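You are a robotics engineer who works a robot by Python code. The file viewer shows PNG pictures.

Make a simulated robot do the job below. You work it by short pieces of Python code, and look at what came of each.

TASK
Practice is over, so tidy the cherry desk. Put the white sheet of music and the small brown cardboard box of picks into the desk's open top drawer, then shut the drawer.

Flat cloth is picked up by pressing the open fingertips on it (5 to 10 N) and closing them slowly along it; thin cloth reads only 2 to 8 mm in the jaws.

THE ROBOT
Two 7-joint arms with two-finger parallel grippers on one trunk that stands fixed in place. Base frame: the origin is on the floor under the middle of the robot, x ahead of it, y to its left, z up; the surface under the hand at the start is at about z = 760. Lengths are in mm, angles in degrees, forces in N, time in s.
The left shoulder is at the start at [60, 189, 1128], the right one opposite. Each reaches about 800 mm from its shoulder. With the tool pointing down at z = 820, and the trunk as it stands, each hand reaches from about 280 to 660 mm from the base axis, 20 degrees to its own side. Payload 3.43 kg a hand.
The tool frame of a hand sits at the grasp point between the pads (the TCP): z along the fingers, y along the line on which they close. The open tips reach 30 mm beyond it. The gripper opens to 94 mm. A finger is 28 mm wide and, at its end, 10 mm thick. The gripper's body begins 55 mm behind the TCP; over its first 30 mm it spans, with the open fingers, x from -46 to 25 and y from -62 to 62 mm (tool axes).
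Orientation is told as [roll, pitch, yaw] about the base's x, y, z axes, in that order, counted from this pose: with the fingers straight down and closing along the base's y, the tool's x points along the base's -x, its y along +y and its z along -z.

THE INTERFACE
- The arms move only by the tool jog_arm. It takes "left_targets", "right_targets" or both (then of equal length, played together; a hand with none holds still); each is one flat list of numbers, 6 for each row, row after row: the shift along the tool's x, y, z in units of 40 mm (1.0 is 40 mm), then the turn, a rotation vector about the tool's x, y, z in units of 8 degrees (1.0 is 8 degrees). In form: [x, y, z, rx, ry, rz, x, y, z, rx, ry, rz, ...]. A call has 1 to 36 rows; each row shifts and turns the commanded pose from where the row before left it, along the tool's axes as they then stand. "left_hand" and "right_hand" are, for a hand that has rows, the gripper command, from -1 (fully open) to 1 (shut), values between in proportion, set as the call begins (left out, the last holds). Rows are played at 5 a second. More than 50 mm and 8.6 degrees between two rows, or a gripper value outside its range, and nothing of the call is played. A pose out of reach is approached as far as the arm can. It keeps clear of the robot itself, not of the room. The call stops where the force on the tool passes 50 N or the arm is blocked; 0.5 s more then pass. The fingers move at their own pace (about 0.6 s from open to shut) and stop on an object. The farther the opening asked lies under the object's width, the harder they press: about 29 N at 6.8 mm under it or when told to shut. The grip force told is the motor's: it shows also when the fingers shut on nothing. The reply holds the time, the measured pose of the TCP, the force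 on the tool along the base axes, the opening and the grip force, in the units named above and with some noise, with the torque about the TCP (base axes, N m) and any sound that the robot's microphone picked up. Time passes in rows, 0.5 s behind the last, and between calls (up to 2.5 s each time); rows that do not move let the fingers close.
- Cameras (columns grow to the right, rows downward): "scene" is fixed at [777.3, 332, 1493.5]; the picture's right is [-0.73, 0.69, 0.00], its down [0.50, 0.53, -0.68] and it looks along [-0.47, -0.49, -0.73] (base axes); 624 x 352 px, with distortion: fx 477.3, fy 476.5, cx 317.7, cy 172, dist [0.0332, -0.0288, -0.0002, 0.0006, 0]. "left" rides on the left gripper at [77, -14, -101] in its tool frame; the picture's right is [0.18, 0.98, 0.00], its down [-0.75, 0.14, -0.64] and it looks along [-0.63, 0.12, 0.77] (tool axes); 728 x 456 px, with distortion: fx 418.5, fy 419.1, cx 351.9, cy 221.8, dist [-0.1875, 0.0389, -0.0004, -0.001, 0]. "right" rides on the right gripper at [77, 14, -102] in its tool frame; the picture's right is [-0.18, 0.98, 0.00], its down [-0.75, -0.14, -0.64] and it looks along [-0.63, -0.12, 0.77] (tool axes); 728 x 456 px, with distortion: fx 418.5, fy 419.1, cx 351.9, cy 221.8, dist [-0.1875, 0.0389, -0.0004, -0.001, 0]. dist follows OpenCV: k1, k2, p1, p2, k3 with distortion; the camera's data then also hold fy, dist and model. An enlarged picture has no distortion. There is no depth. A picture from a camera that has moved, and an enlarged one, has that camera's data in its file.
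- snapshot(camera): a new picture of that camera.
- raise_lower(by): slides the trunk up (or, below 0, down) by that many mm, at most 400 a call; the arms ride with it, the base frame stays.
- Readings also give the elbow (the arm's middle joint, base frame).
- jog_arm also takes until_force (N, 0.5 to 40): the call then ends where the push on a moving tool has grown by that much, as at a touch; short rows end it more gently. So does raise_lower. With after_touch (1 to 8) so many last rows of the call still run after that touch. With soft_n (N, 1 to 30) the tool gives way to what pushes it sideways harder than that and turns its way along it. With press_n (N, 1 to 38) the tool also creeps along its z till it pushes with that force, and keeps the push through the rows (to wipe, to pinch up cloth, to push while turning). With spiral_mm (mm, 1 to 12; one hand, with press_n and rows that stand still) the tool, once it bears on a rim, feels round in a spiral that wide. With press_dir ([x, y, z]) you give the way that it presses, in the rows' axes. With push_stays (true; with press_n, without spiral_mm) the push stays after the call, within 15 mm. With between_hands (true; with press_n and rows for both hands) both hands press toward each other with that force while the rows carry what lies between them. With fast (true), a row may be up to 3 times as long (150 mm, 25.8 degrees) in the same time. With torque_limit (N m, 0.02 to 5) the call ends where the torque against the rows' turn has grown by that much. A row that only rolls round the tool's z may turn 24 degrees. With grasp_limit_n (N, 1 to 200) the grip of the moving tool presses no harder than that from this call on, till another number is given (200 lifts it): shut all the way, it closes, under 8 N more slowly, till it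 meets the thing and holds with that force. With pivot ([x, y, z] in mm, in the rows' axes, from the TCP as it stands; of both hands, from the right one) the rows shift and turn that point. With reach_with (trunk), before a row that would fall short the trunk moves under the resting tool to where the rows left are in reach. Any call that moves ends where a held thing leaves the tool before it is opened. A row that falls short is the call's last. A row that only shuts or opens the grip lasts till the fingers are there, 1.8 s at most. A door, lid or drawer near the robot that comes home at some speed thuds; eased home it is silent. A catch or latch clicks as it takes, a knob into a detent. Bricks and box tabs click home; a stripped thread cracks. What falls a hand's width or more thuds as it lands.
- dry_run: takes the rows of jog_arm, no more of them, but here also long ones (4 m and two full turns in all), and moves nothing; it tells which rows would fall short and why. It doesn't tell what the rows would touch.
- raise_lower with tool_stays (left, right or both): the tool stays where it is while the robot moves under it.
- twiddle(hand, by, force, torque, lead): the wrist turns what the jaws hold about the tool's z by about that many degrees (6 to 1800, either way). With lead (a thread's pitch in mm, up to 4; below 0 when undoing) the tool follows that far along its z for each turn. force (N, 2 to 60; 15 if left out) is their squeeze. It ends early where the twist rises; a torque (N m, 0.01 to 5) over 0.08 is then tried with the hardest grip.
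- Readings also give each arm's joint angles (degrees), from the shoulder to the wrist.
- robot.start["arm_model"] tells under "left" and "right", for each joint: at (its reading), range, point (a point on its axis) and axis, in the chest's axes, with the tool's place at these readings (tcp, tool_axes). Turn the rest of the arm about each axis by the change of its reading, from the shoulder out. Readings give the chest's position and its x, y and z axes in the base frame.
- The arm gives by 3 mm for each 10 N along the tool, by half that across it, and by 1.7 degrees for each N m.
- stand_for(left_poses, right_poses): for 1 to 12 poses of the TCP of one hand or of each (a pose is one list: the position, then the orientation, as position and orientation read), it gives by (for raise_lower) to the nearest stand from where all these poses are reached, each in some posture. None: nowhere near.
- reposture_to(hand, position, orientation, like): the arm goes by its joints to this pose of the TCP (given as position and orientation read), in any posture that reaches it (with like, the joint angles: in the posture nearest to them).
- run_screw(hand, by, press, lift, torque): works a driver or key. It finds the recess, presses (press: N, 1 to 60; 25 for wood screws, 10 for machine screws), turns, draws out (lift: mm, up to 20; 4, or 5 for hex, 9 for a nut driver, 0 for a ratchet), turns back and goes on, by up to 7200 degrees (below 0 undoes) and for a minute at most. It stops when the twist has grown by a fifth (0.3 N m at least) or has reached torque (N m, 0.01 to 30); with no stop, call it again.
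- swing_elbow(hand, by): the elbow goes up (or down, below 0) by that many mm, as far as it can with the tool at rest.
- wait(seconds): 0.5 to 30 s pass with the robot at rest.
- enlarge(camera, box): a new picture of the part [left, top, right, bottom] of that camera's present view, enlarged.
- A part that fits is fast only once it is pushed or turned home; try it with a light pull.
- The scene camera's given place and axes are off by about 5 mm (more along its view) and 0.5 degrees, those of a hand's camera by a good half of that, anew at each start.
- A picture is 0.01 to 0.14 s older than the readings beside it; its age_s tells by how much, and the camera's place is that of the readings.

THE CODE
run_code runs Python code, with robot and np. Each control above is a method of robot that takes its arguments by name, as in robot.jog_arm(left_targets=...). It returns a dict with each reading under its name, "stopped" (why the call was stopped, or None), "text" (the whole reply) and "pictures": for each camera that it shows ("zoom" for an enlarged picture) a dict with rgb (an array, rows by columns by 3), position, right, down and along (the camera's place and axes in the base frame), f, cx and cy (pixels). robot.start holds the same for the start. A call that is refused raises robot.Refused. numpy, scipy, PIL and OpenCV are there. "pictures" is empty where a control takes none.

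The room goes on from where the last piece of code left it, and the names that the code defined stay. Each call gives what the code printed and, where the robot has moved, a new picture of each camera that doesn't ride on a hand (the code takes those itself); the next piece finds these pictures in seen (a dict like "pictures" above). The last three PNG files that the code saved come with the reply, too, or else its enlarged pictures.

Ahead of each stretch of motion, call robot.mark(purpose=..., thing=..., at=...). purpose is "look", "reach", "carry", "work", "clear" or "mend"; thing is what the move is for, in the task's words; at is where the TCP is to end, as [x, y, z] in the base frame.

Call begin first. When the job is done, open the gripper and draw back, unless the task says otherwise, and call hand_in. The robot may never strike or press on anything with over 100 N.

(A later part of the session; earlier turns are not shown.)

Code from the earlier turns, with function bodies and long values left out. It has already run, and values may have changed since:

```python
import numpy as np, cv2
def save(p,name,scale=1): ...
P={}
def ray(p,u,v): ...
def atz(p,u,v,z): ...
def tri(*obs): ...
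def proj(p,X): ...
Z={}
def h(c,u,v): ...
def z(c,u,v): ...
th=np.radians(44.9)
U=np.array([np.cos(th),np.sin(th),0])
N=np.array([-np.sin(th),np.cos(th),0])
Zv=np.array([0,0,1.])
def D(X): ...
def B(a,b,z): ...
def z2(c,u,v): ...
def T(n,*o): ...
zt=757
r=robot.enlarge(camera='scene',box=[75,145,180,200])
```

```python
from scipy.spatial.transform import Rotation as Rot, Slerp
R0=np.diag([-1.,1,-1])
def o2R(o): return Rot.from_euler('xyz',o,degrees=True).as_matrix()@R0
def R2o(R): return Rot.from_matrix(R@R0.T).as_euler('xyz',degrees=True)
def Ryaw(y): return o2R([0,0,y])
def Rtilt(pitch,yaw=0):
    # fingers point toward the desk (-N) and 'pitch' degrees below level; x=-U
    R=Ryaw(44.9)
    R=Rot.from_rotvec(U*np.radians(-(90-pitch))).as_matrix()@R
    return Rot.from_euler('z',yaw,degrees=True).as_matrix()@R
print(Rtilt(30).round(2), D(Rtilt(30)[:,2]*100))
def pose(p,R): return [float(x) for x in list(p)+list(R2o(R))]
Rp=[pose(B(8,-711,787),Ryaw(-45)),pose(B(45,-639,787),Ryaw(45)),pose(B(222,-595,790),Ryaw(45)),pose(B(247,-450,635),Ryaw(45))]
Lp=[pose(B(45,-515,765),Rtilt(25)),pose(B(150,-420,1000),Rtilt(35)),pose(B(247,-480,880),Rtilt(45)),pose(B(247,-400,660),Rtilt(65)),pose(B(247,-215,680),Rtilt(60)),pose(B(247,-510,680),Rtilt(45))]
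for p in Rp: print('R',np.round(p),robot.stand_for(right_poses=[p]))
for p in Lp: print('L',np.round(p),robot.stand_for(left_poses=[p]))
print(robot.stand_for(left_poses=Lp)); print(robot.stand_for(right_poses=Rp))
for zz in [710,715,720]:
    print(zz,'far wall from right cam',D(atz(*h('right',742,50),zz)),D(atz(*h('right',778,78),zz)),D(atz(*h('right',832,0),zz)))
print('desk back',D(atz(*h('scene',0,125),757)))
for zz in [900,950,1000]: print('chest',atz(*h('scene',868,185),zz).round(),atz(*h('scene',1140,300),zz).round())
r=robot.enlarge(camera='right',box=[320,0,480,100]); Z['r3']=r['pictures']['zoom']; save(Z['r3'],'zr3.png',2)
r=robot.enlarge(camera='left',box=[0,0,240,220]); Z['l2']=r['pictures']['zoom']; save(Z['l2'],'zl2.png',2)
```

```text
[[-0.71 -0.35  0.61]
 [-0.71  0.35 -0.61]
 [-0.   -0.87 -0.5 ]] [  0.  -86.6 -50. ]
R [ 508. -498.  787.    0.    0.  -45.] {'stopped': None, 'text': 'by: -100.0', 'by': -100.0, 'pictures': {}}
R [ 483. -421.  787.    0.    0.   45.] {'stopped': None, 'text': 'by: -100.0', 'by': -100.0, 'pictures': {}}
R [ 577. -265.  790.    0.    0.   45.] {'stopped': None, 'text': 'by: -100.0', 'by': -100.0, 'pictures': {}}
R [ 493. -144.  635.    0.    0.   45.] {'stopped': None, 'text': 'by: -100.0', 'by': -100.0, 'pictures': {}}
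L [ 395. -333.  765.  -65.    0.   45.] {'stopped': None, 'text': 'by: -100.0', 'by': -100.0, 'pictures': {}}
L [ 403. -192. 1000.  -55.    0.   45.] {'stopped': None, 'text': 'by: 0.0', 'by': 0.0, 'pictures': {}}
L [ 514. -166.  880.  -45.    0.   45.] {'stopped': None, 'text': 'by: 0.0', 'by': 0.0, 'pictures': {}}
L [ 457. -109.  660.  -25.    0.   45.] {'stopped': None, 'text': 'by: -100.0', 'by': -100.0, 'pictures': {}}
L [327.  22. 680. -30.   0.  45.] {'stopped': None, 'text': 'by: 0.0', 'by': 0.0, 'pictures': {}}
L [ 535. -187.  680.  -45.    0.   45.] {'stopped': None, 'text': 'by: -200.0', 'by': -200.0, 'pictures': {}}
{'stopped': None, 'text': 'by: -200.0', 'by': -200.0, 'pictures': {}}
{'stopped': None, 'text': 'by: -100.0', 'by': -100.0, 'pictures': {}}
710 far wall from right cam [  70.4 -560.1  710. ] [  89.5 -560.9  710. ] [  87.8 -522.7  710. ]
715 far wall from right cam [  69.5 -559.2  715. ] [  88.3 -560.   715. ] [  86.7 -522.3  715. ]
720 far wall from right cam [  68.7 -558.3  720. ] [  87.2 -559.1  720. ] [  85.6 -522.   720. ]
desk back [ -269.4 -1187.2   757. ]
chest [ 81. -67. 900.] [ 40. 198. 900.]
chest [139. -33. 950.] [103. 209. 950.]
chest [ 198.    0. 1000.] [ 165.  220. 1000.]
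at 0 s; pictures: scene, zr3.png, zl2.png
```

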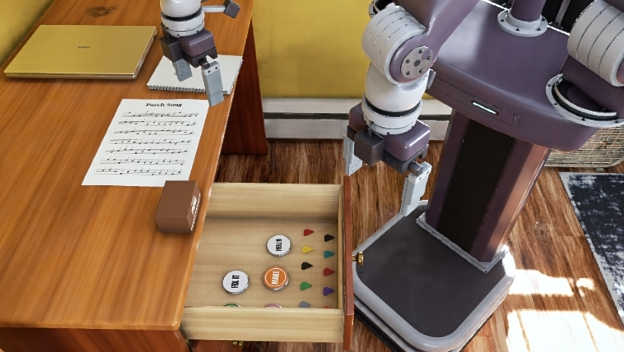

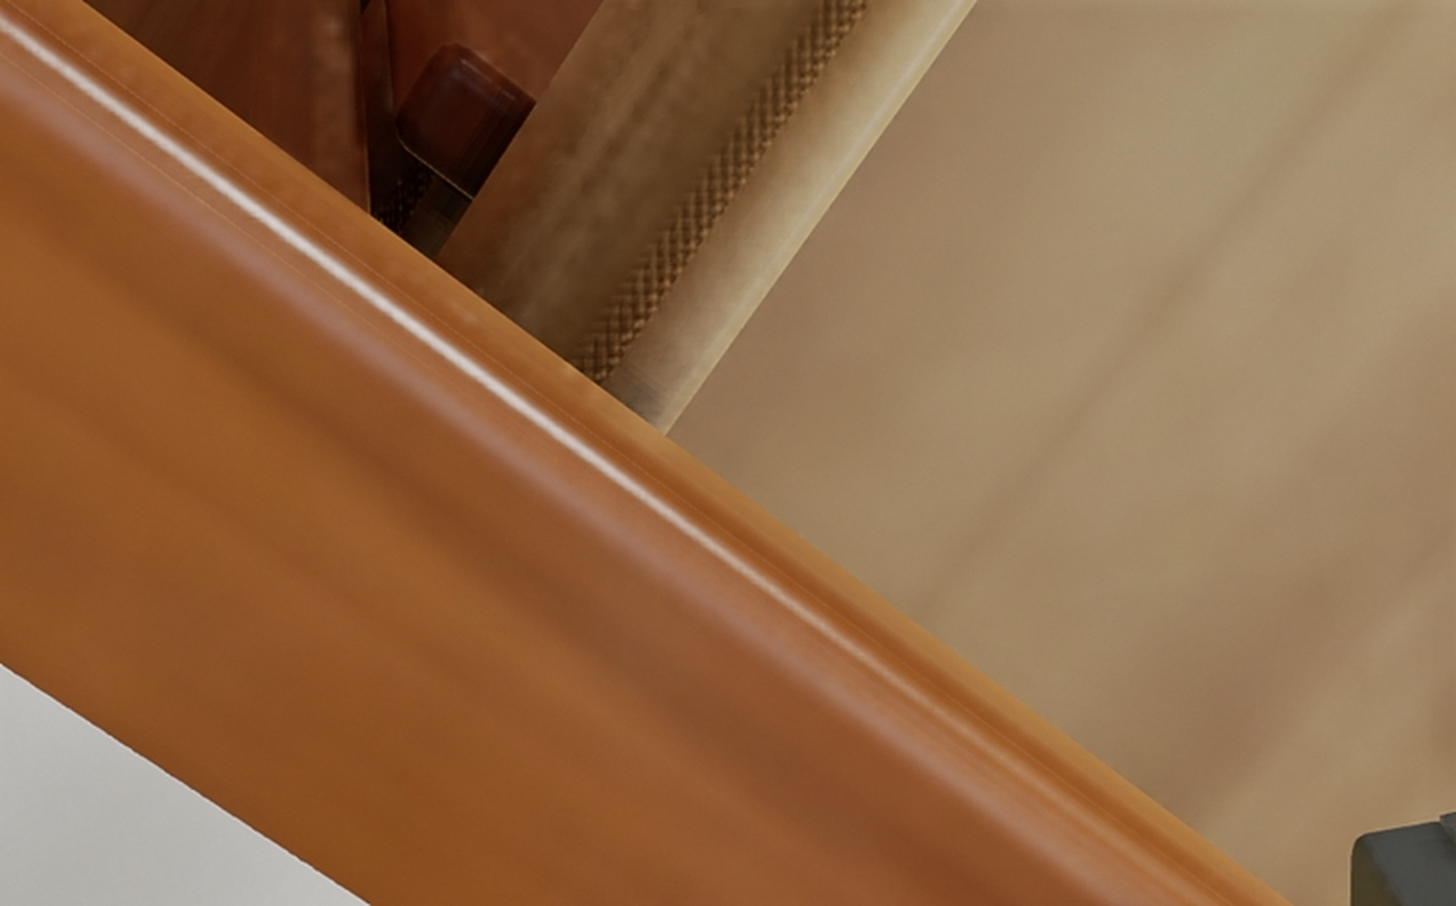

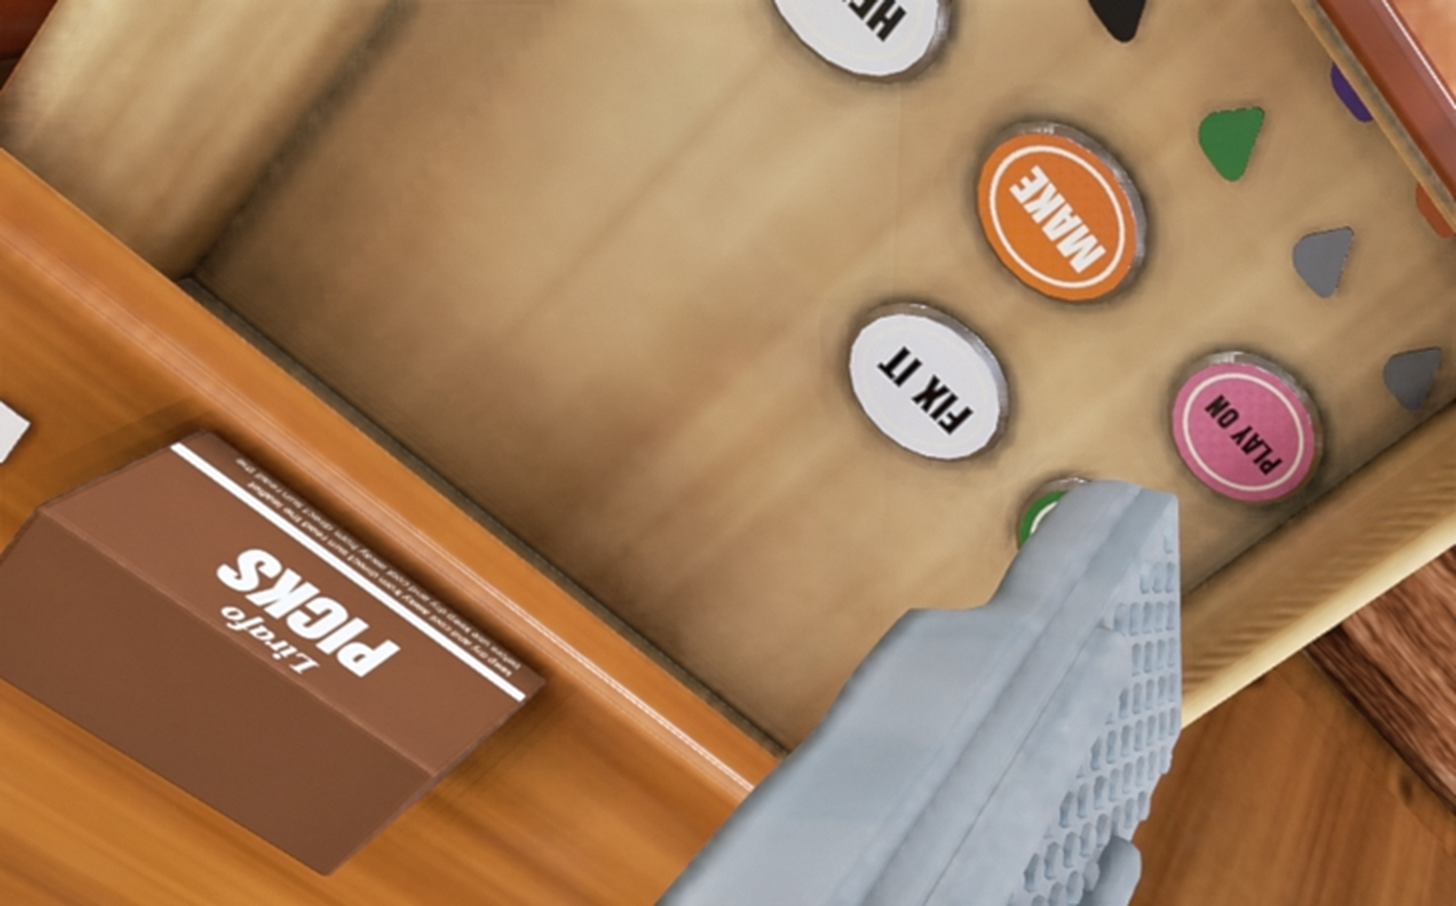

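```python
for zz in [715,720]:
    print(zz,'far inner top',D(atz(*z2('r3',667,433),zz)),D(atz(*z2('r3',975,0),zz)),'outer',D(atz(*z2('r3',607,383),zz)),D(atz(*z2('r3',868,0),zz)))
for zz in [592,597]:
    print(zz,'back corner',D(atz(*z2('l2',193,277),zz)),'back wall',D(atz(*z2('l2',788,748),zz)),'far floor edge',D(atz(*z2('l2',415,0),zz)))
print('box',[D(atz(*z2('l2',*q),757)) for q in [(212,433),(545,683)]],[D(atz(*z2('l2',*q),807)) for q in [(38,510),(437,775),(328,873)]])
T('sheet BR',z2('l2',29,422),z2('r1',818,447))
T('box bottom far',z2('l2',212,433),z2('r1',1293,302))
T('box top far',z2('l2',38,510),z('c',382,69))
T('box top near',z2('l2',437,775),z('c',342,229))
T('box top near back',z2('l2',328,873),z('c',202,228))
print('desk edge l',D(atz(*z2('l2',0,150),752)),D(atz(*z2('l2',775,760),752)))
print('nb',[D(atz(*z2('r2',*q),760)) for q in [(252,472),(335,20)]], [D(atz(*z2('r2',*q),757)) for q in [(433,760),(541,0)]],'laptop',D(atz(*z2('r2',25,570),770)))
```

```text
715 far inner top [  95.2 -560.7  715. ] [  94.8 -513.9  715. ] outer [  87.3 -560.4  715. ] [  86.6 -519.6  715. ]
720 far inner top [  94.  -559.8  720. ] [  93.6 -513.7  720. ] outer [  86.1 -559.5  720. ] [  85.5 -519.3  720. ]
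592 back corner [ 106.2 -693.6  592. ] back wall [ 344.3 -694.2  592. ] far floor edge [ 108.1 -545.   592. ]
597 back corner [ 107.8 -688.8  597. ] back wall [ 343.6 -689.4  597. ] far floor edge [ 109.7 -541.6  597. ]
box [array([ 178.3, -574.1,  757. ]), array([ 267.2, -575.2,  757. ])] [array([ 177. , -573.8,  807. ]), array([ 266.8, -572.6,  807. ]), array([ 266.7, -631.1,  807. ])]
sheet BR [ 533.7 -324.   757.2] [ 149.3 -606.2  757.2] [2.8, 2.8]
box bottom far [ 527.8 -279.5  756.8] [ 176.6 -570.5  756.8] [3.4, 3.4]
box top far [ 526.7 -273.3  811.7] [ 180.2 -565.4  811.7] [2.1, 2.1]
box top near [ 588.1 -210.3  811.6] [ 268.1 -564.1  811.6] [2.2, 2.2]
box top near back [ 629.2 -251.3  810.9] [ 268.3 -622.1  810.9] [2.5, 2.5]
desk edge l [ 118.9 -547.   752. ] [ 322.  -548.5  752. ]
nb [array([-171.5, -764. ,  760. ]), array([-164.2, -663.6,  760. ])] [array([-134.3, -823.5,  757. ]), array([-137. , -641.8,  757. ])] laptop [-203.1 -806.   770. ]
at 0 s; pictures: none, as the robot has not moved
```

```python
from scipy.optimize import least_squares
AM=robot.start['arm_model']
def fk(side,q,ch):
    m=AM[side];Rm=np.eye(3);t=np.zeros(3);pts=[]
    for i in range(7):
        p=np.array(m['point'][i]);ax=np.array(m['axis'][i]);ax/=np.linalg.norm(ax)
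        pts.append(Rm@p+t+ch)
        Ri=Rot.from_rotvec(ax*np.radians(q[i]-m['at'][i])).as_matrix()
        t=t+Rm@(p-Ri@p);Rm=Rm@Ri
    return Rm@np.array(m['tcp'])+t+ch,Rm@np.array(m['tool_axes']).T,pts
def ik(side,p,R,ch,q0=None):
    m=AM[side];q0=np.array(m['at'] if q0 is None else q0,float);rg=np.array(m['range'])
    def f(q):
        P_,R_,_=fk(side,q,ch)
        return np.r_[P_-p,np.degrees(Rot.from_matrix(R_@R.T).as_rotvec())*3,(q-q0)*0.01]
    s=least_squares(f,np.clip(q0,rg[:,0]+.1,rg[:,1]-.1),bounds=(rg[:,0],rg[:,1]))
    return s.x,np.linalg.norm(s.fun[:6])
for by in [-130,-170]:
    ch=np.array([2.3,0,1128+by]);print(by)
    for side,L in [('right',Rp),('left',Lp)]:
        q=None
        for p in L:
            q,e=ik(side,np.array(p[:3]),o2R(p[3:]),ch,q)
            print(side,np.round(p),q.round(),round(e,1),'elbow',fk(side,q,ch)[2][3].round())
for pt in [30,45,60,75]:
  for zz in [665,700]:
    print(pt,zz,robot.stand_for(left_poses=[pose(B(247,-510,zz),Rtilt(pt))])['text'])
```

```text
-130
right [ 508. -498.  787.    0.    0.  -45.] [ 35.  68. -12.  68.  -0.  55.  10.] 1.7 elbow [ 306. -358. 1116.]
right [ 483. -421.  787.    0.    0.   45.] [ 29.  56.  -7.  89.  -0.  43. -74.] 0.0 elbow [ 300. -320. 1167.]
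right [ 577. -265.  790.    0.    0.   45.] [  8.  63. -10.  76.   0.  51. -53.] 0.0 elbow [ 347. -230. 1137.]
right [ 493. -144.  635.    0.    0.   45.] [ -6.  68.   2.  90.   0.  20. -39.] 0.0 elbow [ 367. -157. 1081.]
left [ 395. -333.  765.  -65.    0.   45.] [-63.  52.  33.  68.  25. -39.  78.] 0.0 elbow [ 193.  -64. 1076.]
left [ 403. -192. 1000.  -55.    0.   45.] [-50.   6.  23. 104.  24.  -9.  69.] 0.0 elbow [ 141.   95. 1278.]
left [ 514. -166.  880.  -45.    0.   45.] [-36.  42.  -1. 100. -49.  -9. 132.] 0.0 elbow [ 252.   52. 1214.]
left [ 457. -109.  660.  -25.    0.   45.] [-35.  56.  19.  86. -32.  -8. 113.] 0.0 elbow [ 301.   20. 1092.]
left [327.  22. 680. -30.   0.  45.] [-26.  36.  42. 118. -13. -45.  83.] 0.0 elbow [ 290.   77. 1127.]
left [ 535. -187.  680.  -45.    0.   45.] [-36.  67.  15.  71. -20. -19. 103.] 0.0 elbow [ 308.    7. 1050.]
-170
right [ 508. -498.  787.    0.    0.  -45.] [ 35.  63. -12.  72.  -0.  55.  10.] 8.2 elbow [ 295. -351. 1106.]
right [ 483. -421.  787.    0.    0.   45.] [ 29.  52.  -9.  89.  -0.  48. -74.] 0.0 elbow [ 287. -313. 1148.]
right [ 577. -265.  790.    0.    0.   45.] [  8.  60. -12.  77.   0.  55. -53.] 1.4 elbow [ 336. -229. 1120.]
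right [ 493. -144.  635.    0.    0.   45.] [ -6.  62.   1.  94.   0.  23. -39.] 0.0 elbow [ 356. -158. 1076.]
left [ 395. -333.  765.  -65.    0.   45.] [-63.  45.  33.  72.  27. -37.  76.] 0.0 elbow [ 188.  -55. 1068.]
left [ 403. -192. 1000.  -55.    0.   45.] [-50.  13.   1. 113.  49.  -5.  43.] 0.0 elbow [ 132.  105. 1257.]
left [ 514. -166.  880.  -45.    0.   45.] [-36.  24.  26.  82.  61.   8.  22.] 0.0 elbow [ 229.   68. 1179.]
left [ 457. -109.  660.  -25.    0.   45.] [-35.  37.  45.  71.  64.   5.  18.] 0.0 elbow [ 271.   41. 1072.]
left [327.  22. 680. -30.   0.  45.] [-26. -18.  95.  88. 146.  17. -74.] 0.0 elbow [ 163.  139. 1111.]
left [ 535. -187.  680.  -45.    0.   45.] [-36.  47.  48.  49. 141.  10. -58.] 0.0 elbow [ 279.   29. 1020.]
30 665 by: -200.0
30 700 by: -200.0
45 665 by: -200.0
45 700 by: -200.0
60 665 by: -300.0
60 700 by: -200.0
75 665 by: -200.0
75 700 by: -200.0
at 0 s; pictures: scene
```

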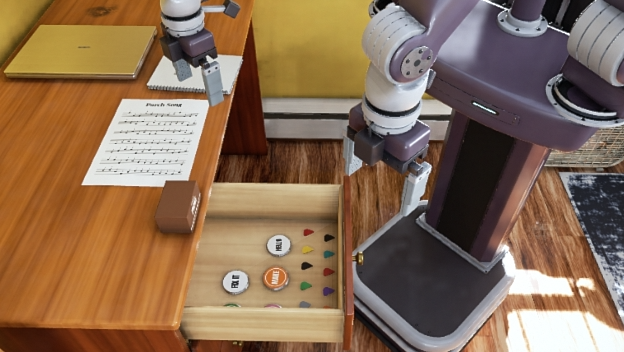

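```python
def sm(t): t=np.clip(t,0,1); return t*t*(3-2*t)
boxpts=np.array([[177,b] for b in np.linspace(-628,-566,8)]+[[a,-628] for a in np.linspace(177,267,8)])
nbpts=np.array([[np.interp(b,[-770,-663,-560],[-171,-164,-156]),b] for b in np.linspace(-770,-560,30)])
def clear(c,thd,pts):
    t=np.radians(thd);M=np.array([[np.cos(t),np.sin(t)],[-np.sin(t),np.cos(t)]])
    q=np.abs((pts-c)@M.T)-np.array([140,108])
    return (np.linalg.norm(np.maximum(q,0),axis=1)+np.minimum(q.max(1),0)).min()
best={}
for sgn in [1,-1]:
  for a1 in [15,20,25,30,35,40,45]:
    for ta in [0.25,0.35,0.5,0.7,1]:
      for tb in [0,0.15,0.3,0.45,0.55]:
        for tr in [0.8,1]:
          ts=np.linspace(0,1,50)
          m=min(min(clear(c,thd,boxpts),clear(c,thd,nbpts)) for t in ts for c,thd in [(np.array([7+(a1-7)*sm(t/ta),-713+79*sm((t-tb)/(1-tb))]),sgn*90*sm(t/tr))])
          if m>best.get(sgn,(-99,))[0]: best[sgn]=(m,a1,ta,tb,tr)
print(best)
```

```text
{1: (np.float64(5.102543776437775), 15, 0.25, 0.45, 0.8), -1: (np.float64(10.158897569118423), 35, 0.7, 0.3, 0.8)}
at 0 s; pictures: none, as the robot has not moved
```

```python
from scipy.interpolate import CubicSpline, PchipInterpolator
S=dict(robot.start)
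def upd(r,show=True):
    global S
    S.update({k:v for k,v in r.items() if k not in('pictures',)})
    if show:
        print('t',r.get('time_s'),'stopped',r.get('stopped'),'chest',r.get('chest position'))
        for s in ['left','right']:
            if s+'_position' in r: print(' ',s,'D',D(r[s+'_position']),'o',r[s+'_orientation'],'F',D(r[s+'_ft_force']),'T',r[s+'_ft_torque'],'w',r[s+'_width'],'g',r[s+'_finger_force'],'q',r[s+'_joint angles'])
        for l in r['text'].split('\n'):
            if not l.startswith(('left_','right_','time_s','chest','trunk')): print('  >',l)
    return r
def cur(s): return np.array(S[s+'_position'],float),o2R(S[s+'_orientation'])
def rows_from(p,R,poses):
    out=[]
    for p1,R1 in poses:
        out+=list(R.T@(p1-p)/40)+list(np.degrees(Rot.from_matrix(R.T@R1).as_rotvec())/8);p,R=p1,R1
    return [float(x) for x in out]
def path(start,wps,n=None,v=36,w=7,ease=True):
    ps=np.array([start[0]]+[x[0] for x in wps],float);Rs=[start[1]]+[x[1] for x in wps]
    d=[max(np.linalg.norm(ps[i+1]-ps[i])/v,np.degrees(Rot.from_matrix(Rs[i].T@Rs[i+1]).magnitude())/w,1e-3) for i in range(len(wps))]
    s=np.r_[0,np.cumsum(d)]
    rv=np.array([Rot.from_matrix(Rs[0].T@R).as_rotvec() for R in Rs])
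    loc=np.c_[ps@U,ps@N,ps[:,2],rv]
    f=PchipInterpolator(s,loc)
    def gen(n):
        t=np.arange(1,n+1)/n
        if ease:
            k=min(0.5,2.5/n);vv=1/(1-k)
            t=np.where(t<k,vv*t*t/(2*k),np.where(t>1-k,1-vv*(1-t)**2/(2*k),vv*(t-k/2)))
        return [(B(*x[:3]),Rs[0]@Rot.from_rotvec(x[3:]).as_matrix()) for x in f(t*s[-1])]
    if n: return gen(n)
    n=max(2,int(np.ceil(s[-1])))
    while True:
        o=gen(n);r=np.array(rows_from(*start,o)).reshape(-1,6)
        if np.linalg.norm(r[:,:3],axis=1).max()*40<=v*1.15 and np.linalg.norm(r[:,3:],axis=1).max()*8<=min(8.4,w*1.15): return o
        n+=1
def rows(s,wps,**k):
    c=cur(s); return rows_from(*c,path(c,wps,**k))
def L3(x): return [float(round(v,1)) for v in x]
def snap(c,name=None,sc=2):
    P[c]=robot.snapshot(camera=c)['pictures'][c]; save(P[c],name or c+'.png',sc); return P[c]
def zoom(c,box,n):
    Z[n]=robot.enlarge(camera=c,box=box)['pictures']['zoom']; save(Z[n],'z'+n+'.png',2); return Z[n]

c0=np.array([7.,-713]);off=np.array([0.,25])
robot.mark(purpose='reach',thing='white sheet of music',at=L3(B(*(c0+off),787)))
upd(robot.raise_lower(by=-110))
rr=rows('right',[(B(18,-660,822),Ryaw(0)),(B(*(c0+off),799),Ryaw(0))])
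d=robot.dry_run(right_targets=rr);print(len(rr)//6,d['text'])
```

```text
t 1.9 stopped None chest [1.6, 0.1, 1020.3]
  left D [ 336.2 -242.4  901.8] o [0.1, 0.1, 0.0] F [-0.4  0.5 -0.4] T [-0.02, -0.01, 0.01] w 94.1 g 0.0 q [-19.4, 14.8, 20.3, 102.5, -0.1, 42.5, 19.4]
  right D [  53.9 -562.6  853.5] o [0.1, 0.1, 0.0] F [ 0.  -0.4 -0.6] T [0.0, 0.0, -0.03] w 93.9 g 0.0 q [24.5, 25.3, 23.2, 91.0, 0.0, 40.6, -24.5]
6 every row is in reach
at 2 s; pictures: scene
```

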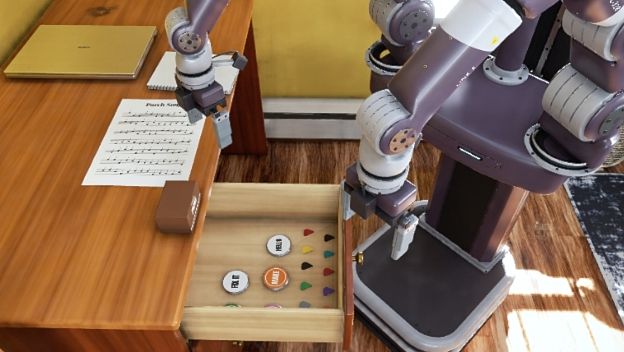

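```python
upd(robot.jog_arm(right_targets=rr))
upd(robot.jog_arm(right_targets=[0,0,0.1,0,0,0]*6,until_force=3))
snap('right');zoom('scene',[60,80,240,250],'a')
```

```text
t 4.3 stopped None chest [1.8, -0.2, 1020.2]
  left D [ 336.  -242.5  901.5] o [0.1, 0.1, 0.0] F [-0.3  0.6  0.3] T [0.02, 0.03, -0.01] w 94.1 g 0.1 q [-19.4, 14.8, 20.3, 102.6, 0.0, 42.4, 19.4]
  right D [   7.5 -687.2  799.5] o [0.0, 0.0, 0.0] F [ 0.2  0.2 -0.1] T [0.01, 0.0, -0.02] w 93.9 g 0.0 q [34.2, 52.4, 14.2, 62.1, 0.1, 51.2, -34.3]
  > right joints allow a turn about the tool's z of: [200.0, -130.0]
t 5.6 stopped stopped in row 4 (right hand): the force on the tool changed by as much as was asked; the commanded pose now lies on the row's line, as far along as the tool got chest [1.8, -0.2, 1020.1]
  left D [ 336.  -242.7  901.4] o [0.1, 0.1, 0.0] F [ 0.1  0.  -0.9] T [0.02, 0.02, -0.02] w 94.1 g 0.1 q [-19.4, 14.8, 20.3, 102.5, -0.1, 42.4, 19.4]
  right D [   7.8 -688.1  791. ] o [0.0, -0.1, 0.0] F [-1.3 -0.4  0.9] T [0.01, 0.01, 0.0] w 93.9 g 0.1 q [34.2, 53.4, 14.4, 61.6, 0.0, 50.4, -34.3]
  > right joints allow a turn about the tool's z of: [200.0, -130.0]
  > stopped in row 4 (right hand): the force on the tool changed by as much as was asked; the commanded pose now lies on the row's line, as far along as the tool got
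at 6 s; pictures: scene, right.png, za.png
```

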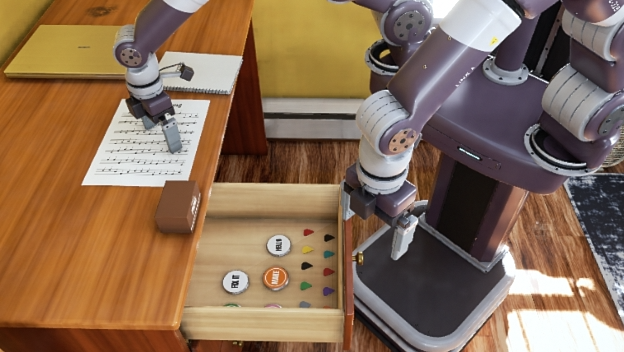

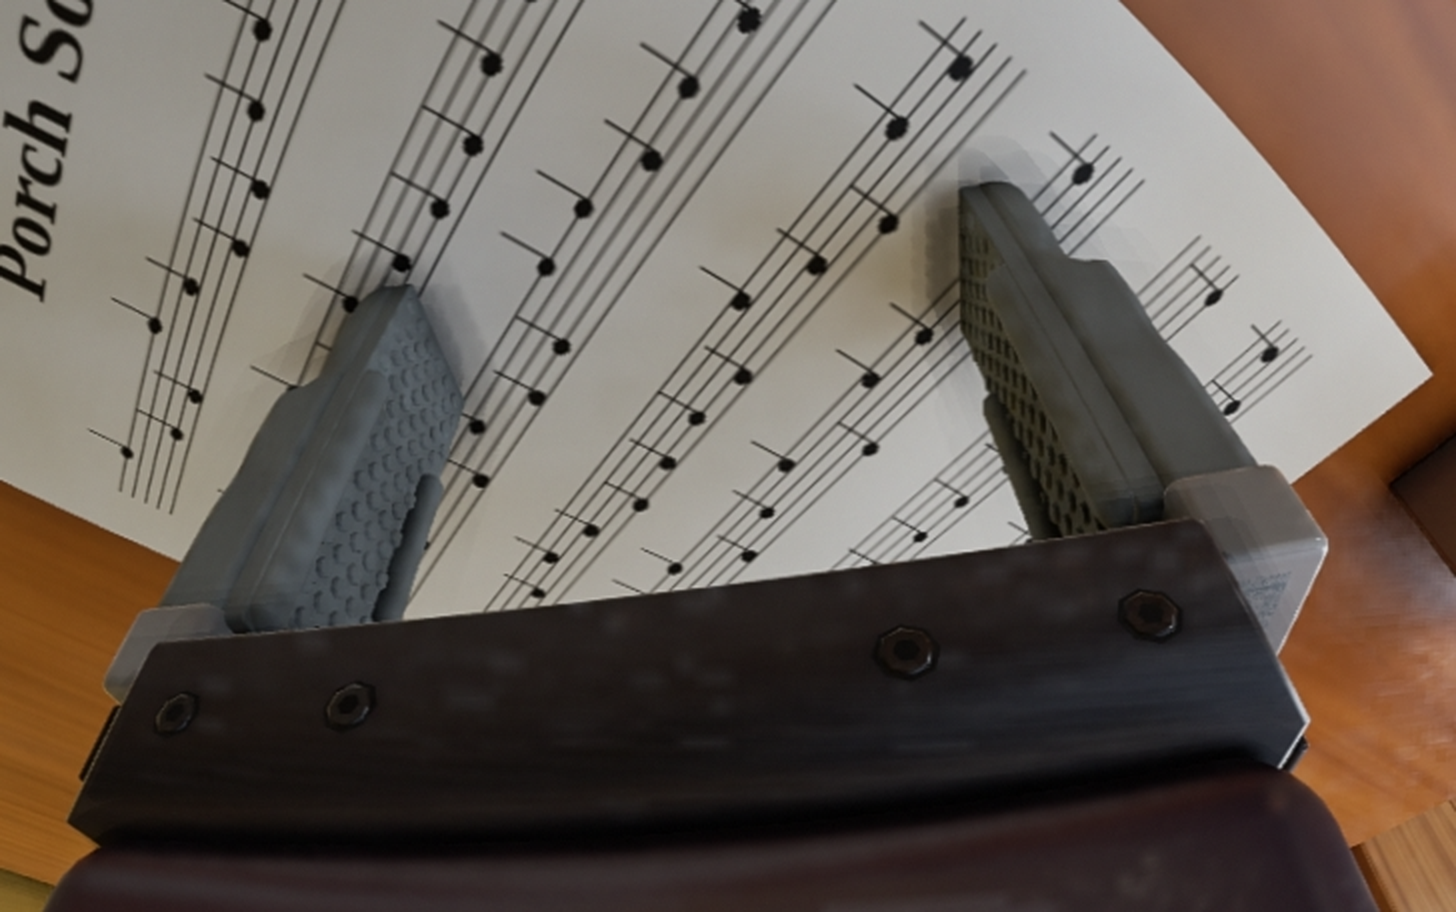

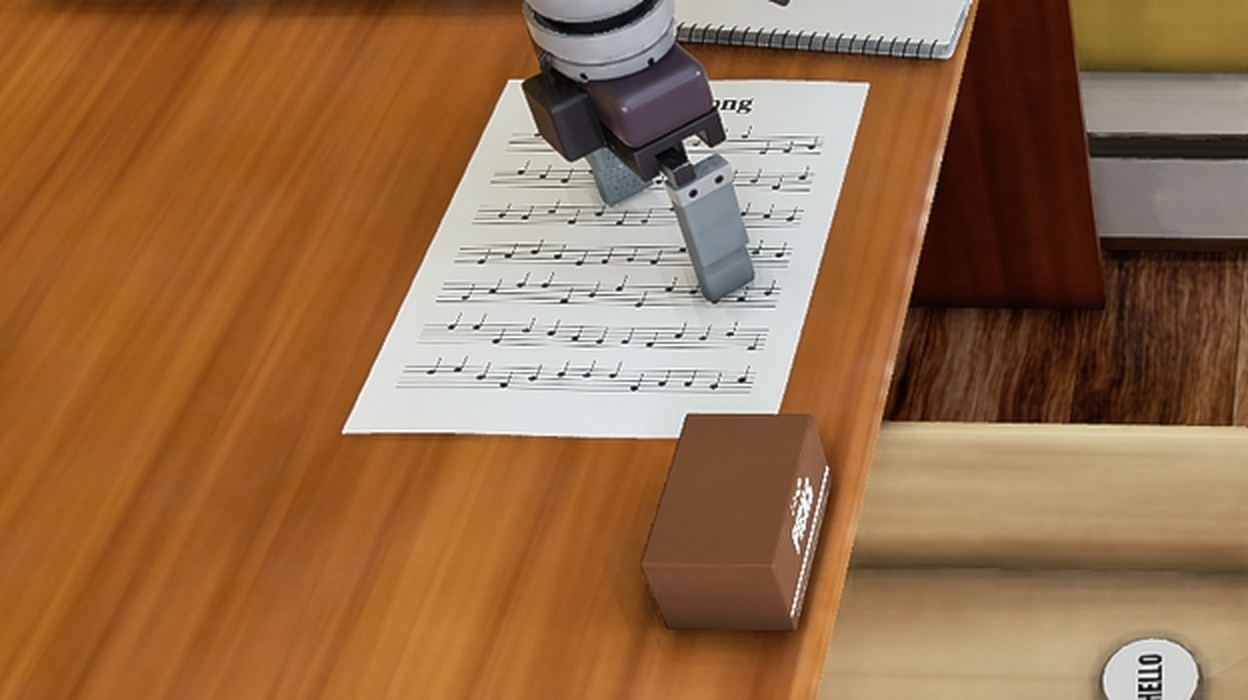

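```python
print('BR',D(atz(*h('right',1430,377),761)),'edge',D(atz(*h('right',1120,0),761)),'back edge',D(atz(*h('right',0,480),761)),'box',D(atz(*h('right',1390,487),760)))
print([D(atz(*z2('a',*q),761)) for q in [(509,80),(868,83),(343,433)]],'nb',[D(atz(*z2('a',*q),761)) for q in [(945,59),(680,44)]],'box',D(atz(*z2('a',668,628),760)),D(atz(*z2('a',797,629),760)))
# finger tip check of scene camera
p,R=cur('right')
for t in [(-14,47,30),(14,47,30),(-14,57,30),(14,57,30),(-14,-47,30),(14,-47,30)]:
    print(t,(proj(Z['a'],p+R@np.array(t))+.5)*2-.5,(proj(P['right'],p+R@np.array(t))+.5)*2-.5)
```

```text
BR [ 147.4 -605.2  761. ] edge [  26.4 -604.9  761. ] back edge [-113.4 -822.4  761. ] box [ 175.1 -628.1  760. ]
[array([-121.4, -815.6,  761. ]), array([-124.9, -602.8,  761. ]), array([ 156.4, -812.5,  761. ])] nb [array([-148.9, -560.9,  761. ]), array([-158.6, -723. ,  761. ])] box [ 268.  -622.2  760. ] [ 266.8 -563.4  760. ]
(-14, 47, 30) [691.10518815 289.74073155] [968.27590111 341.94985954]
(14, 47, 30) [736.6964567  264.64926583] [967.94303975 205.56041859]
(-14, 57, 30) [701.16664575 299.40571357] [1019.78174971  334.63093239]
(14, 57, 30) [746.84665235 274.0757169 ] [1025.01606353  197.85561013]
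(-14, -47, 30) [600.98816374 203.17480294] [492.09265585 413.98379848]
(14, -47, 30) [645.73110208 180.17006035] [441.32760179 294.099748  ]
at 6 s; pictures: none, as the robot has not moved
```

```python
c=cur('right');c0=np.array([9.,-713]);off=D(c[0])[:2]-c0
def dragpose(t):
    cc=np.array([9+27*sm(t/0.7),-713+79*sm((t-0.3)/0.7)]);a=-np.radians(90*sm(t/0.85))
    o=np.array([[np.cos(a),-np.sin(a)],[np.sin(a),np.cos(a)]])@off
    return B(*(cc+o),c[0][2]),Ryaw(np.degrees(a))
n=22
ps=[dragpose(t) for t in np.arange(1,n+1)/n]
c_=(c[0],Ryaw(0))
rr=[0.]*12+rows_from(*c_,ps)
print(np.abs(np.array(rr).reshape(-1,6)).max(0))
d=robot.dry_run(right_targets=rr);print(d['text'])
if 'every row' in d['text']:
    robot.mark(purpose='work',thing='white sheet of music',at=L3(ps[-1][0]))
    upd(robot.jog_arm(right_targets=rr,press_n=5))
    snap('right');zoom('scene',[60,80,260,250],'a')
```

```text
[0.13958663 0.13218094 0.         0.         0.         0.90131397]
every row is in reach
t 10.6 stopped None chest [1.5, 0.2, 1020.2]
  left D [ 336.1 -242.3  901.4] o [0.1, 0.1, 0.0] F [ 0.7 -0.6  0. ] T [0.03, 0.02, 0.0] w 94.1 g 0.0 q [-19.4, 14.8, 20.3, 102.5, -0.1, 42.4, 19.5]
  right D [  61.4 -633.2  791.4] o [0.1, -0.2, -90.0] F [-0.1 -0.9  3.9] T [0.03, 0.06, -0.02] w 93.8 g 0.0 q [26.6, 44.3, 20.2, 72.2, -0.3, 43.1, 63.6]
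  > right joints allow a turn about the tool's z of: [100.0, -230.0]
at 11 s; pictures: scene, right.png, za.png
```

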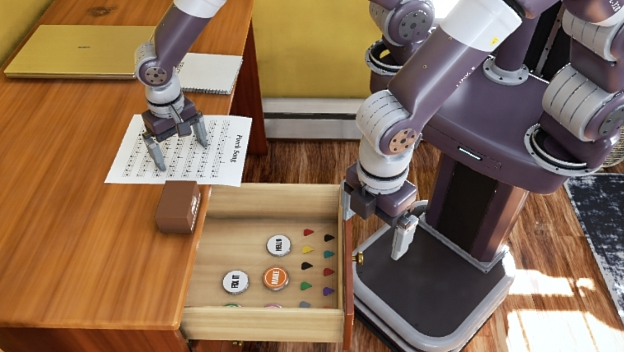

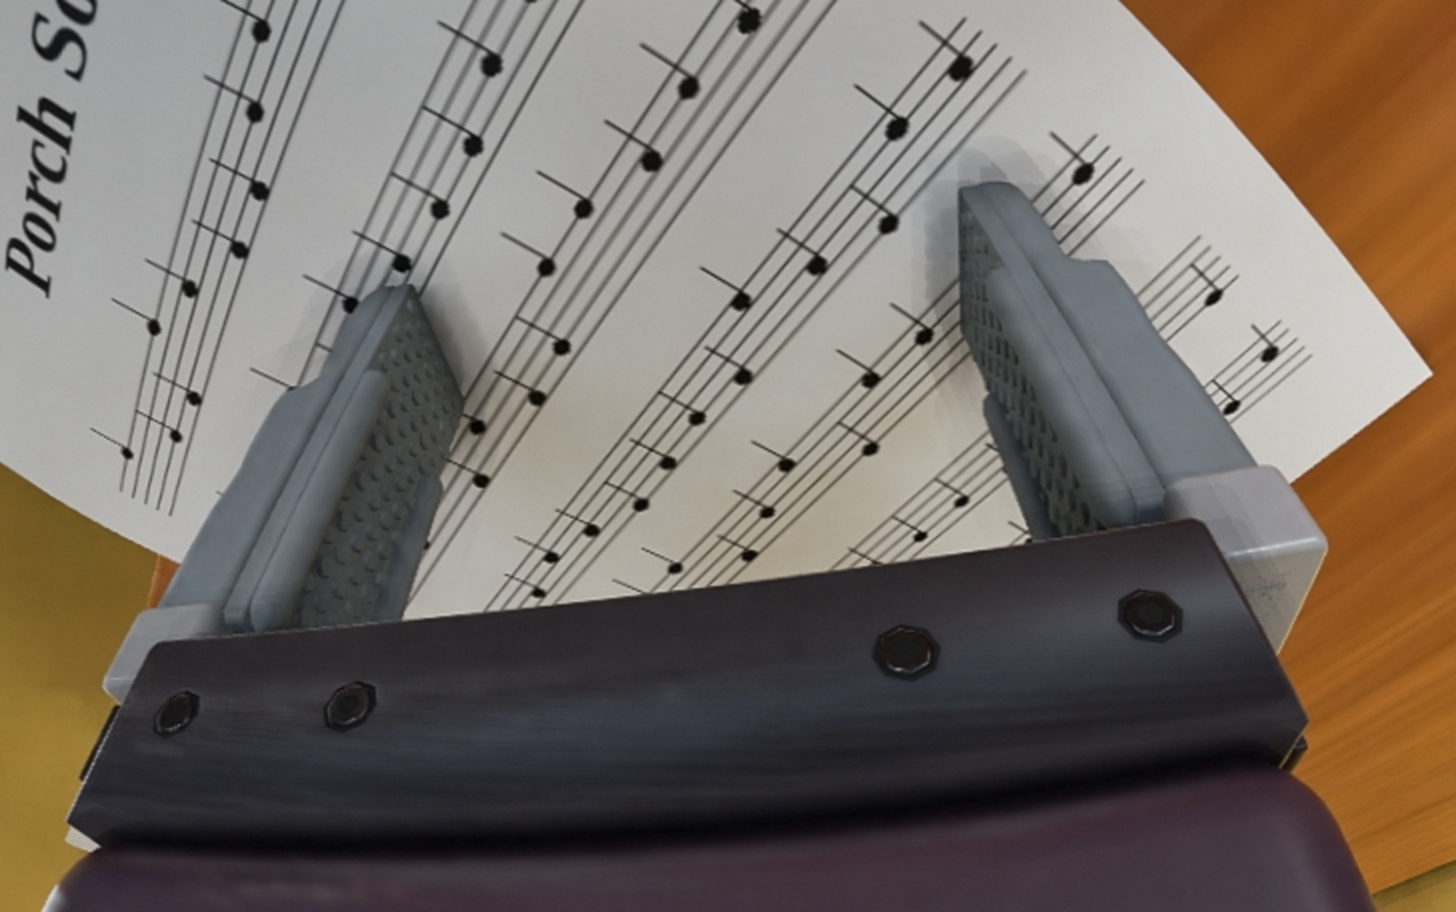

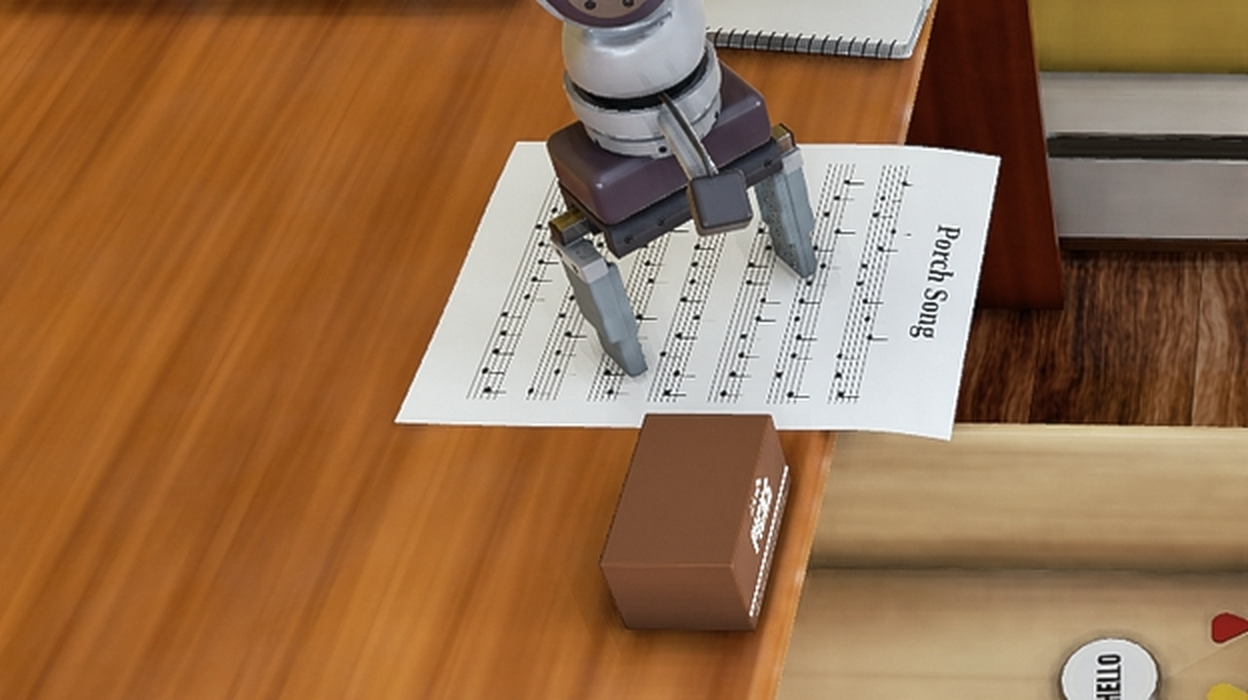

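```python
def atb(p,u,v,b):
    o,d=ray(p,u,v); return o+d*(b-o@N)/(d@N)
def ata(p,u,v,a):
    o,d=ray(p,u,v); return o+d*(a-o@U)/(d@U)
print([D(atz(*z2('a',*q),761)) for q in [(517,142),(396,422),(908,146),(833,431)]])
print('edge corners',D(ata(*z2('a',1000,157),-68)),D(ata(*z2('a',951,440),149)))
cl=cur('left');cr=cur('right')
pl=path(cl,[(B(150,-400,850),Rtilt(48,-12)),(B(40,-462,792),Rtilt(25))])
n=len(pl)
pr=path(cr,[(B(64,-635,825),Ryaw(-92)),(B(120,-650,910),Ryaw(-135.1))],n=n-3);pr+=[pr[-1]]*3
lr=rows_from(*cl,pl);rr=rows_from(*cr,pr)
print(n,robot.dry_run(left_targets=lr,right_targets=rr)['text'])
ch=np.array(S['chest position']);q=S['left_joint angles']
for p,R in pl:
    q,e=ik('left',p,R,ch,q);pts=fk('left',q,ch)[2]
    print(D(p),R2o(R).round(),q.round(),'wrist',pts[5].round(),'elbow',pts[3].round())
```

```text
[array([ -66.4, -770.1,  761. ]), array([ 147.8, -768.2,  761. ]), array([ -69.5, -546. ,  761. ]), array([ 147.3, -549.6,  761. ])]
edge corners [ -68.  -493.7  755.4] [ 149.  -491.   758.2]
13 left hand would fall short: row 10, 11, 12, 13 (row 10: joint 3, 5 at its end (1 is at the shoulder); short by 21.0 mm and 4.0 degrees; another posture of the arm reaches the last pose; with reach_with the robot looks for a place from which the rows are in reach)
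right hand would fall short: row 6, 7, 8, 10 (row 6: joint 6 at its end (1 is at the shoulder); short by 7.0 mm and 2.0 degrees; the last pose is in reach with the trunk moved by 100.0 mm; with reach_with the robot looks for a place from which the rows are in reach)
[ 331.3 -247.5  901.1] [-1.  0.  1.] [-20.  16.  20. 102.   1.  42.  20.] wrist [ 409.   62. 1106.] elbow [ 214.  134. 1282.]
[ 316.6 -262.9  899.5] [-5. -0.  5.] [-21.  16.  21. 101.   6.  40.  21.] wrist [ 408.   54. 1104.] elbow [ 214.  130. 1280.]
[ 292.8 -286.4  895.3] [-10.  -1.  10.] [-24.  16.  22. 101.  14.  36.  22.] wrist [ 401.   40. 1097.] elbow [ 214.  122. 1277.]
[ 266.8 -310.2  889.2] [-16.  -1.  15.] [-27.  16.  24. 101.  24.  30.  22.] wrist [ 391.   24. 1086.] elbow [ 213.  113. 1273.]
[ 240.  -333.1  881.4] [-22.  -1.  20.] [-30.  15.  28. 100.  36.  23.  18.] wrist [ 376.    6. 1071.] elbow [ 211.  102. 1266.]
[ 212.6 -355.   872.4] [-28.  -1.  24.] [-34.  11.  39.  94.  53.  17.  10.] wrist [ 359.  -13. 1053.] elbow [ 204.   92. 1251.]
[ 184.5 -375.9  862.6] [-35.  -1.  28.] [-39.   4.  58.  81.  69.  13.   2.] wrist [ 339.  -34. 1031.] elbow [ 189.   86. 1225.]
[ 155.9 -396.   852.2] [-41.  -0.  32.] [-44.  -3.  78.  64.  81.   9.  -1.] wrist [ 318.  -57. 1007.] elbow [ 170.   84. 1187.]
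[ 126.5 -415.1  840.2] [-47.   0.  36.] [-49.  -5.  95.  45. 109.   4. -23.] wrist [296. -83. 980.] elbow [ 154.   81. 1145.]
[  95.8 -433.1  824.5] [-53.   0.  39.] [-53.   3.  95.  39. 164.   9. -73.] wrist [ 285. -105.  951.] elbow [ 157.   63. 1124.]
[  65.8 -449.1  807.3] [-60.   0.  42.] [-55.  12.  95.  30. 164.  14. -71.] wrist [ 284. -124.  922.] elbow [ 161.   47. 1096.]
[  46.5 -458.8  795.9] [-64.   0.  44.] [-56.  20.  95.  22. 164.  16. -70.] wrist [ 282. -137.  902.] elbow [ 163.   39. 1073.]
[  40. -462.  792.] [-65.   0.  45.] [-56.  22.  95.  18. 164.  16. -70.] wrist [ 282. -142.  896.] elbow [ 163.   36. 1064.]
at 11 s; pictures: scene
```

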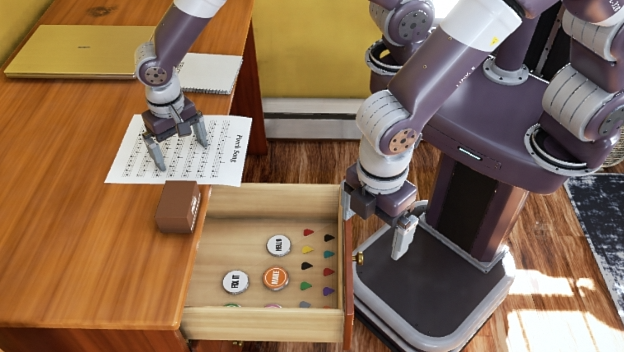

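```python
SH={'left':np.array([60.,189]),'right':np.array([60.,-189])}
def Rh(pitch,head,roll=0):
    # head: base azimuth of the fingers; roll 0 = camera on the -U side when head=-45.1
    return Rtilt(pitch,head+45.1)@Rot.from_euler('z',roll,degrees=True).as_matrix()
def az(s,p): d=p[:2]-SH[s]; return np.degrees(np.arctan2(d[1],d[0]))
def tiltout(s,p,yaw,t):
    a=np.radians(az(s,p));ax=np.array([np.sin(a),-np.cos(a),0])
    return Rot.from_rotvec(ax*np.radians(t)).as_matrix()@Ryaw(yaw)
def ease(n,k=2.5):
    t=np.arange(1,n+1)/n;k=min(.5,k/n);vv=1/(1-k)
    return np.where(t<k,vv*t*t/(2*k),np.where(t>1-k,1-vv*(1-t)**2/(2*k),vv*(t-k/2)))
cl=cur('left');cr=cur('right')
fp=PchipInterpolator([0,.6,1],np.array([D(cl[0]),[135,-410,845],[38,-468,789]]))
roll0=az('left',cl[0])+45.1+44.9
print(R2o(Rh(90,az('left',cl[0]),roll0)))
n=17;pl=[]
for t in ease(n):
    p=B(*fp(t));a_=az('left',p);w=sm((t-.66)/.34)
    pl.append((p,Rh(90-67*t,a_*(1-w)-45.1*w,roll0*(1-t))))
pe=B(85,-640,890)
pr=path(cr,[(B(63,-634,822),Ryaw(-93)),(pe,tiltout('right',pe,-135.1,10))],n=10);pr+=[pr[-1]]*(n-10)
lr=rows_from(*cl,pl);rr=rows_from(*cr,pr)
print(np.linalg.norm(np.reshape(lr,(-1,6))[:,3:],axis=1).max()*8,np.linalg.norm(np.reshape(rr,(-1,6))[:,3:],axis=1).max()*8)
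print(n,robot.dry_run(left_targets=lr,right_targets=rr)['text'])
q=S['left_joint angles']
for p,R in pl:
    q,e=ik('left',p,R,ch,q);pts=fk('left',q,ch)[2]
    print(D(p),R2o(R).round(),q.round(),'wrist',pts[5].round(),'elbow',pts[3].round())
```

```text
[0.00000000e+00 0.00000000e+00 1.05999027e-15]
8.092763700629979 7.8901407662359615
17 every row is in reach
[ 330.7 -247.2  900.5] [-0. -1. -0.] [-21.  15.  20. 102.  -0.  41.  21.] wrist [ 406.   60. 1105.] elbow [ 212.  133. 1282.]
[ 314.8 -261.8  897.6] [-1. -3. -0.] [-24.  15.  21. 103.  -0.  38.  24.] wrist [ 396.   42. 1102.] elbow [ 208.  125. 1282.]
[ 290.3 -284.   892.6] [-4. -7.  0.] [-28.  15.  22. 103.  -0.  32.  28.] wrist [ 381.   17. 1096.] elbow [ 204.  113. 1280.]
[ 265.3 -306.3  886.8] [ -7. -11.   1.] [-33.  15.  24. 103.  -0.  26.  33.] wrist [ 366.   -5. 1087.] elbow [ 201.  100. 1276.]
[ 241.2 -327.2  880.7] [-11. -14.   3.] [-36.  16.  25. 102.  -0.  20.  38.] wrist [ 353.  -25. 1076.] elbow [ 199.   88. 1271.]
[ 217.9 -346.8  874.1] [-15. -16.   5.] [-40.  17.  26. 102.  -0.  13.  43.] wrist [ 340.  -43. 1064.] elbow [ 198.   75. 1265.]
[ 195.6 -365.   867.2] [-20. -18.   8.] [-43.  18.  28. 101.  -0.   7.  48.] wrist [ 329.  -58. 1051.] elbow [ 198.   63. 1257.]
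[ 174.2 -381.8  859.9] [-26. -18.  11.] [-45.  21.  27. 101.   3.  -0.  50.] wrist [ 318.  -72. 1035.] elbow [ 199.   48. 1249.]
[ 153.7 -397.   852.4] [-31. -18.  15.] [-48.  23.  28. 100.   0.  -7.  57.] wrist [ 308.  -84. 1019.] elbow [ 200.   36. 1238.]
[ 134.  -410.6  844.6] [-37. -18.  18.] [-50.  26.  30.  98.   0. -14.  62.] wrist [ 299.  -95. 1001.] elbow [ 200.   23. 1226.]
[ 115.3 -423.1  836.3] [-43. -16.  21.] [-52.  28.  31.  96.   0. -20.  67.] wrist [ 291. -104.  981.] elbow [ 201.   10. 1212.]
[  97.4 -434.7  827.3] [-48. -14.  26.] [-54.  31.  32.  94.   3. -27.  70.] wrist [ 280. -115.  960.] elbow [ 200.   -4. 1196.]
[  80.3 -445.3  817.7] [-54. -11.  31.] [-57.  35.  34.  91.   9. -33.  73.] wrist [ 267. -129.  937.] elbow [ 196.  -21. 1177.]
[  64.2 -454.7  807.6] [-59.  -7.  37.] [-60.  39.  34.  87.  16. -40.  75.] wrist [ 250. -145.  914.] elbow [ 189.  -38. 1157.]
[  49.6 -462.5  797.6] [-63.  -3.  42.] [-64.  44.  35.  83.  22. -46.  78.] wrist [ 234. -161.  890.] elbow [ 181.  -53. 1135.]
[  40.9 -466.7  791.2] [-66.  -1.  44.] [-65.  46.  35.  80.  24. -49.  81.] wrist [ 226. -169.  874.] elbow [ 176.  -61. 1120.]
[  38. -468.  789.] [-67.   0.  45.] [-66.  47.  35.  79.  25. -50.  82.] wrist [ 224. -171.  869.] elbow [ 175.  -64. 1115.]
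at 11 s; pictures: scene
```

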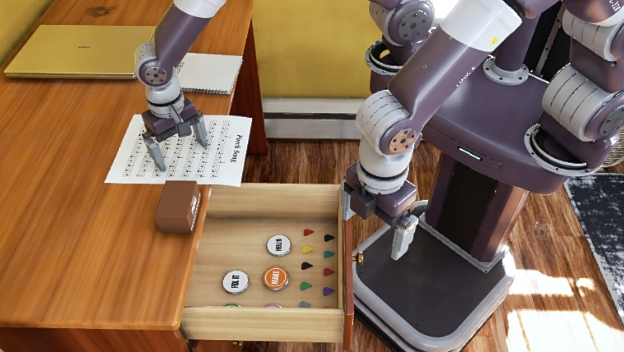

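```python
fp=PchipInterpolator([0,.55,.9,1],np.array([D(cl[0]),[135,-410,845],[40,-470,787],[38,-505,776]]))
n=19;pl=[]
for t in ease(n):
    p=B(*fp(t));a_=az('left',p);w=sm((t-.6)/.36);u=np.interp(t,[0,.9,1],[0,.96,1])
    pl.append((p,Rh(90-70*u,a_*(1-w)-45.1*w,roll0*(1-u))))
pr=pr[:10]+[pr[9]]*(n-10)
lr=rows_from(*cl,pl);rr=rows_from(*cr,pr)
print(np.linalg.norm(np.reshape(lr,(-1,6))[:,3:],axis=1).max()*8,np.linalg.norm(np.reshape(lr,(-1,6))[:,:3],axis=1).max()*40)
for p,R in pl[-8:]: print(D(p),'lower tip',D(p+R@[0,47,30]),'upper',D(p+R@[0,-47,30]))
d=robot.dry_run(left_targets=lr,right_targets=rr);print(d['text'])
if 'every row' in d['text']:
    robot.mark(purpose='reach',thing='white sheet of music',at=L3(pl[-1][0]))
    upd(robot.jog_arm(left_targets=lr,right_targets=rr))
    snap('left');zoom('scene',[100,60,330,250],'a')
```

```text
7.7610757147215015 32.34297916393074
[ 100.6 -428.1  829.3] lower tip [ 118.5 -424.1  776.6] upper [  76.5 -476.7  842.3]
[  79.6 -436.8  818.3] lower tip [  93.6 -435.8  764.3] upper [  59.  -485.4  836.3]
[  61.1 -445.6  807.2] lower tip [  71.1 -447.6  752.4] upper [  45.5 -494.1  830. ]
[  47.3 -455.8  796.8] lower tip [  53.3 -461.   741.6] upper [  37.7 -503.5  824. ]
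[  40.2 -468.5  787.8] lower tip [  42.7 -477.6  732.8] upper [  36.6 -514.6  819.1]
[  38.6 -486.3  781. ] lower tip [  39.7 -497.1  726.3] upper [  37.4 -531.3  813.8]
[  38.  -500.3  777.2] lower tip [  38.3 -512.   722.7] upper [  37.8 -544.7  810.8]
[  38. -505.  776.] lower tip [  38.  -517.1  721.6] upper [  38.  -549.3  809.9]
every row is in reach
t 15.4 stopped None chest [1.9, -2.1, 1024.1]
  left D [  38.8 -502.1  775.4] o [-70.0, -0.1, 45.0] F [-0.1  0.1  0. ] T [-0.02, -0.04, 0.03] w 94.1 g 0.0 q [-64.1, 54.0, 35.7, 67.7, 24.0, -49.1, 80.5]
  right D [  85.6 -638.9  886.3] o [9.2, 3.5, -134.8] F [-0.1 -0.3 -0.1] T [0.0, 0.01, -0.02] w 93.9 g 0.0 q [24.2, 31.1, 19.4, 78.9, 0.0, 40.7, 110.9]
  > left joints allow a turn about the tool's z of: [250.0, -90.0]
  > right joints allow a turn about the tool's z of: [60.0, -280.0]
at 15 s; pictures: scene, left.png, za.png
```

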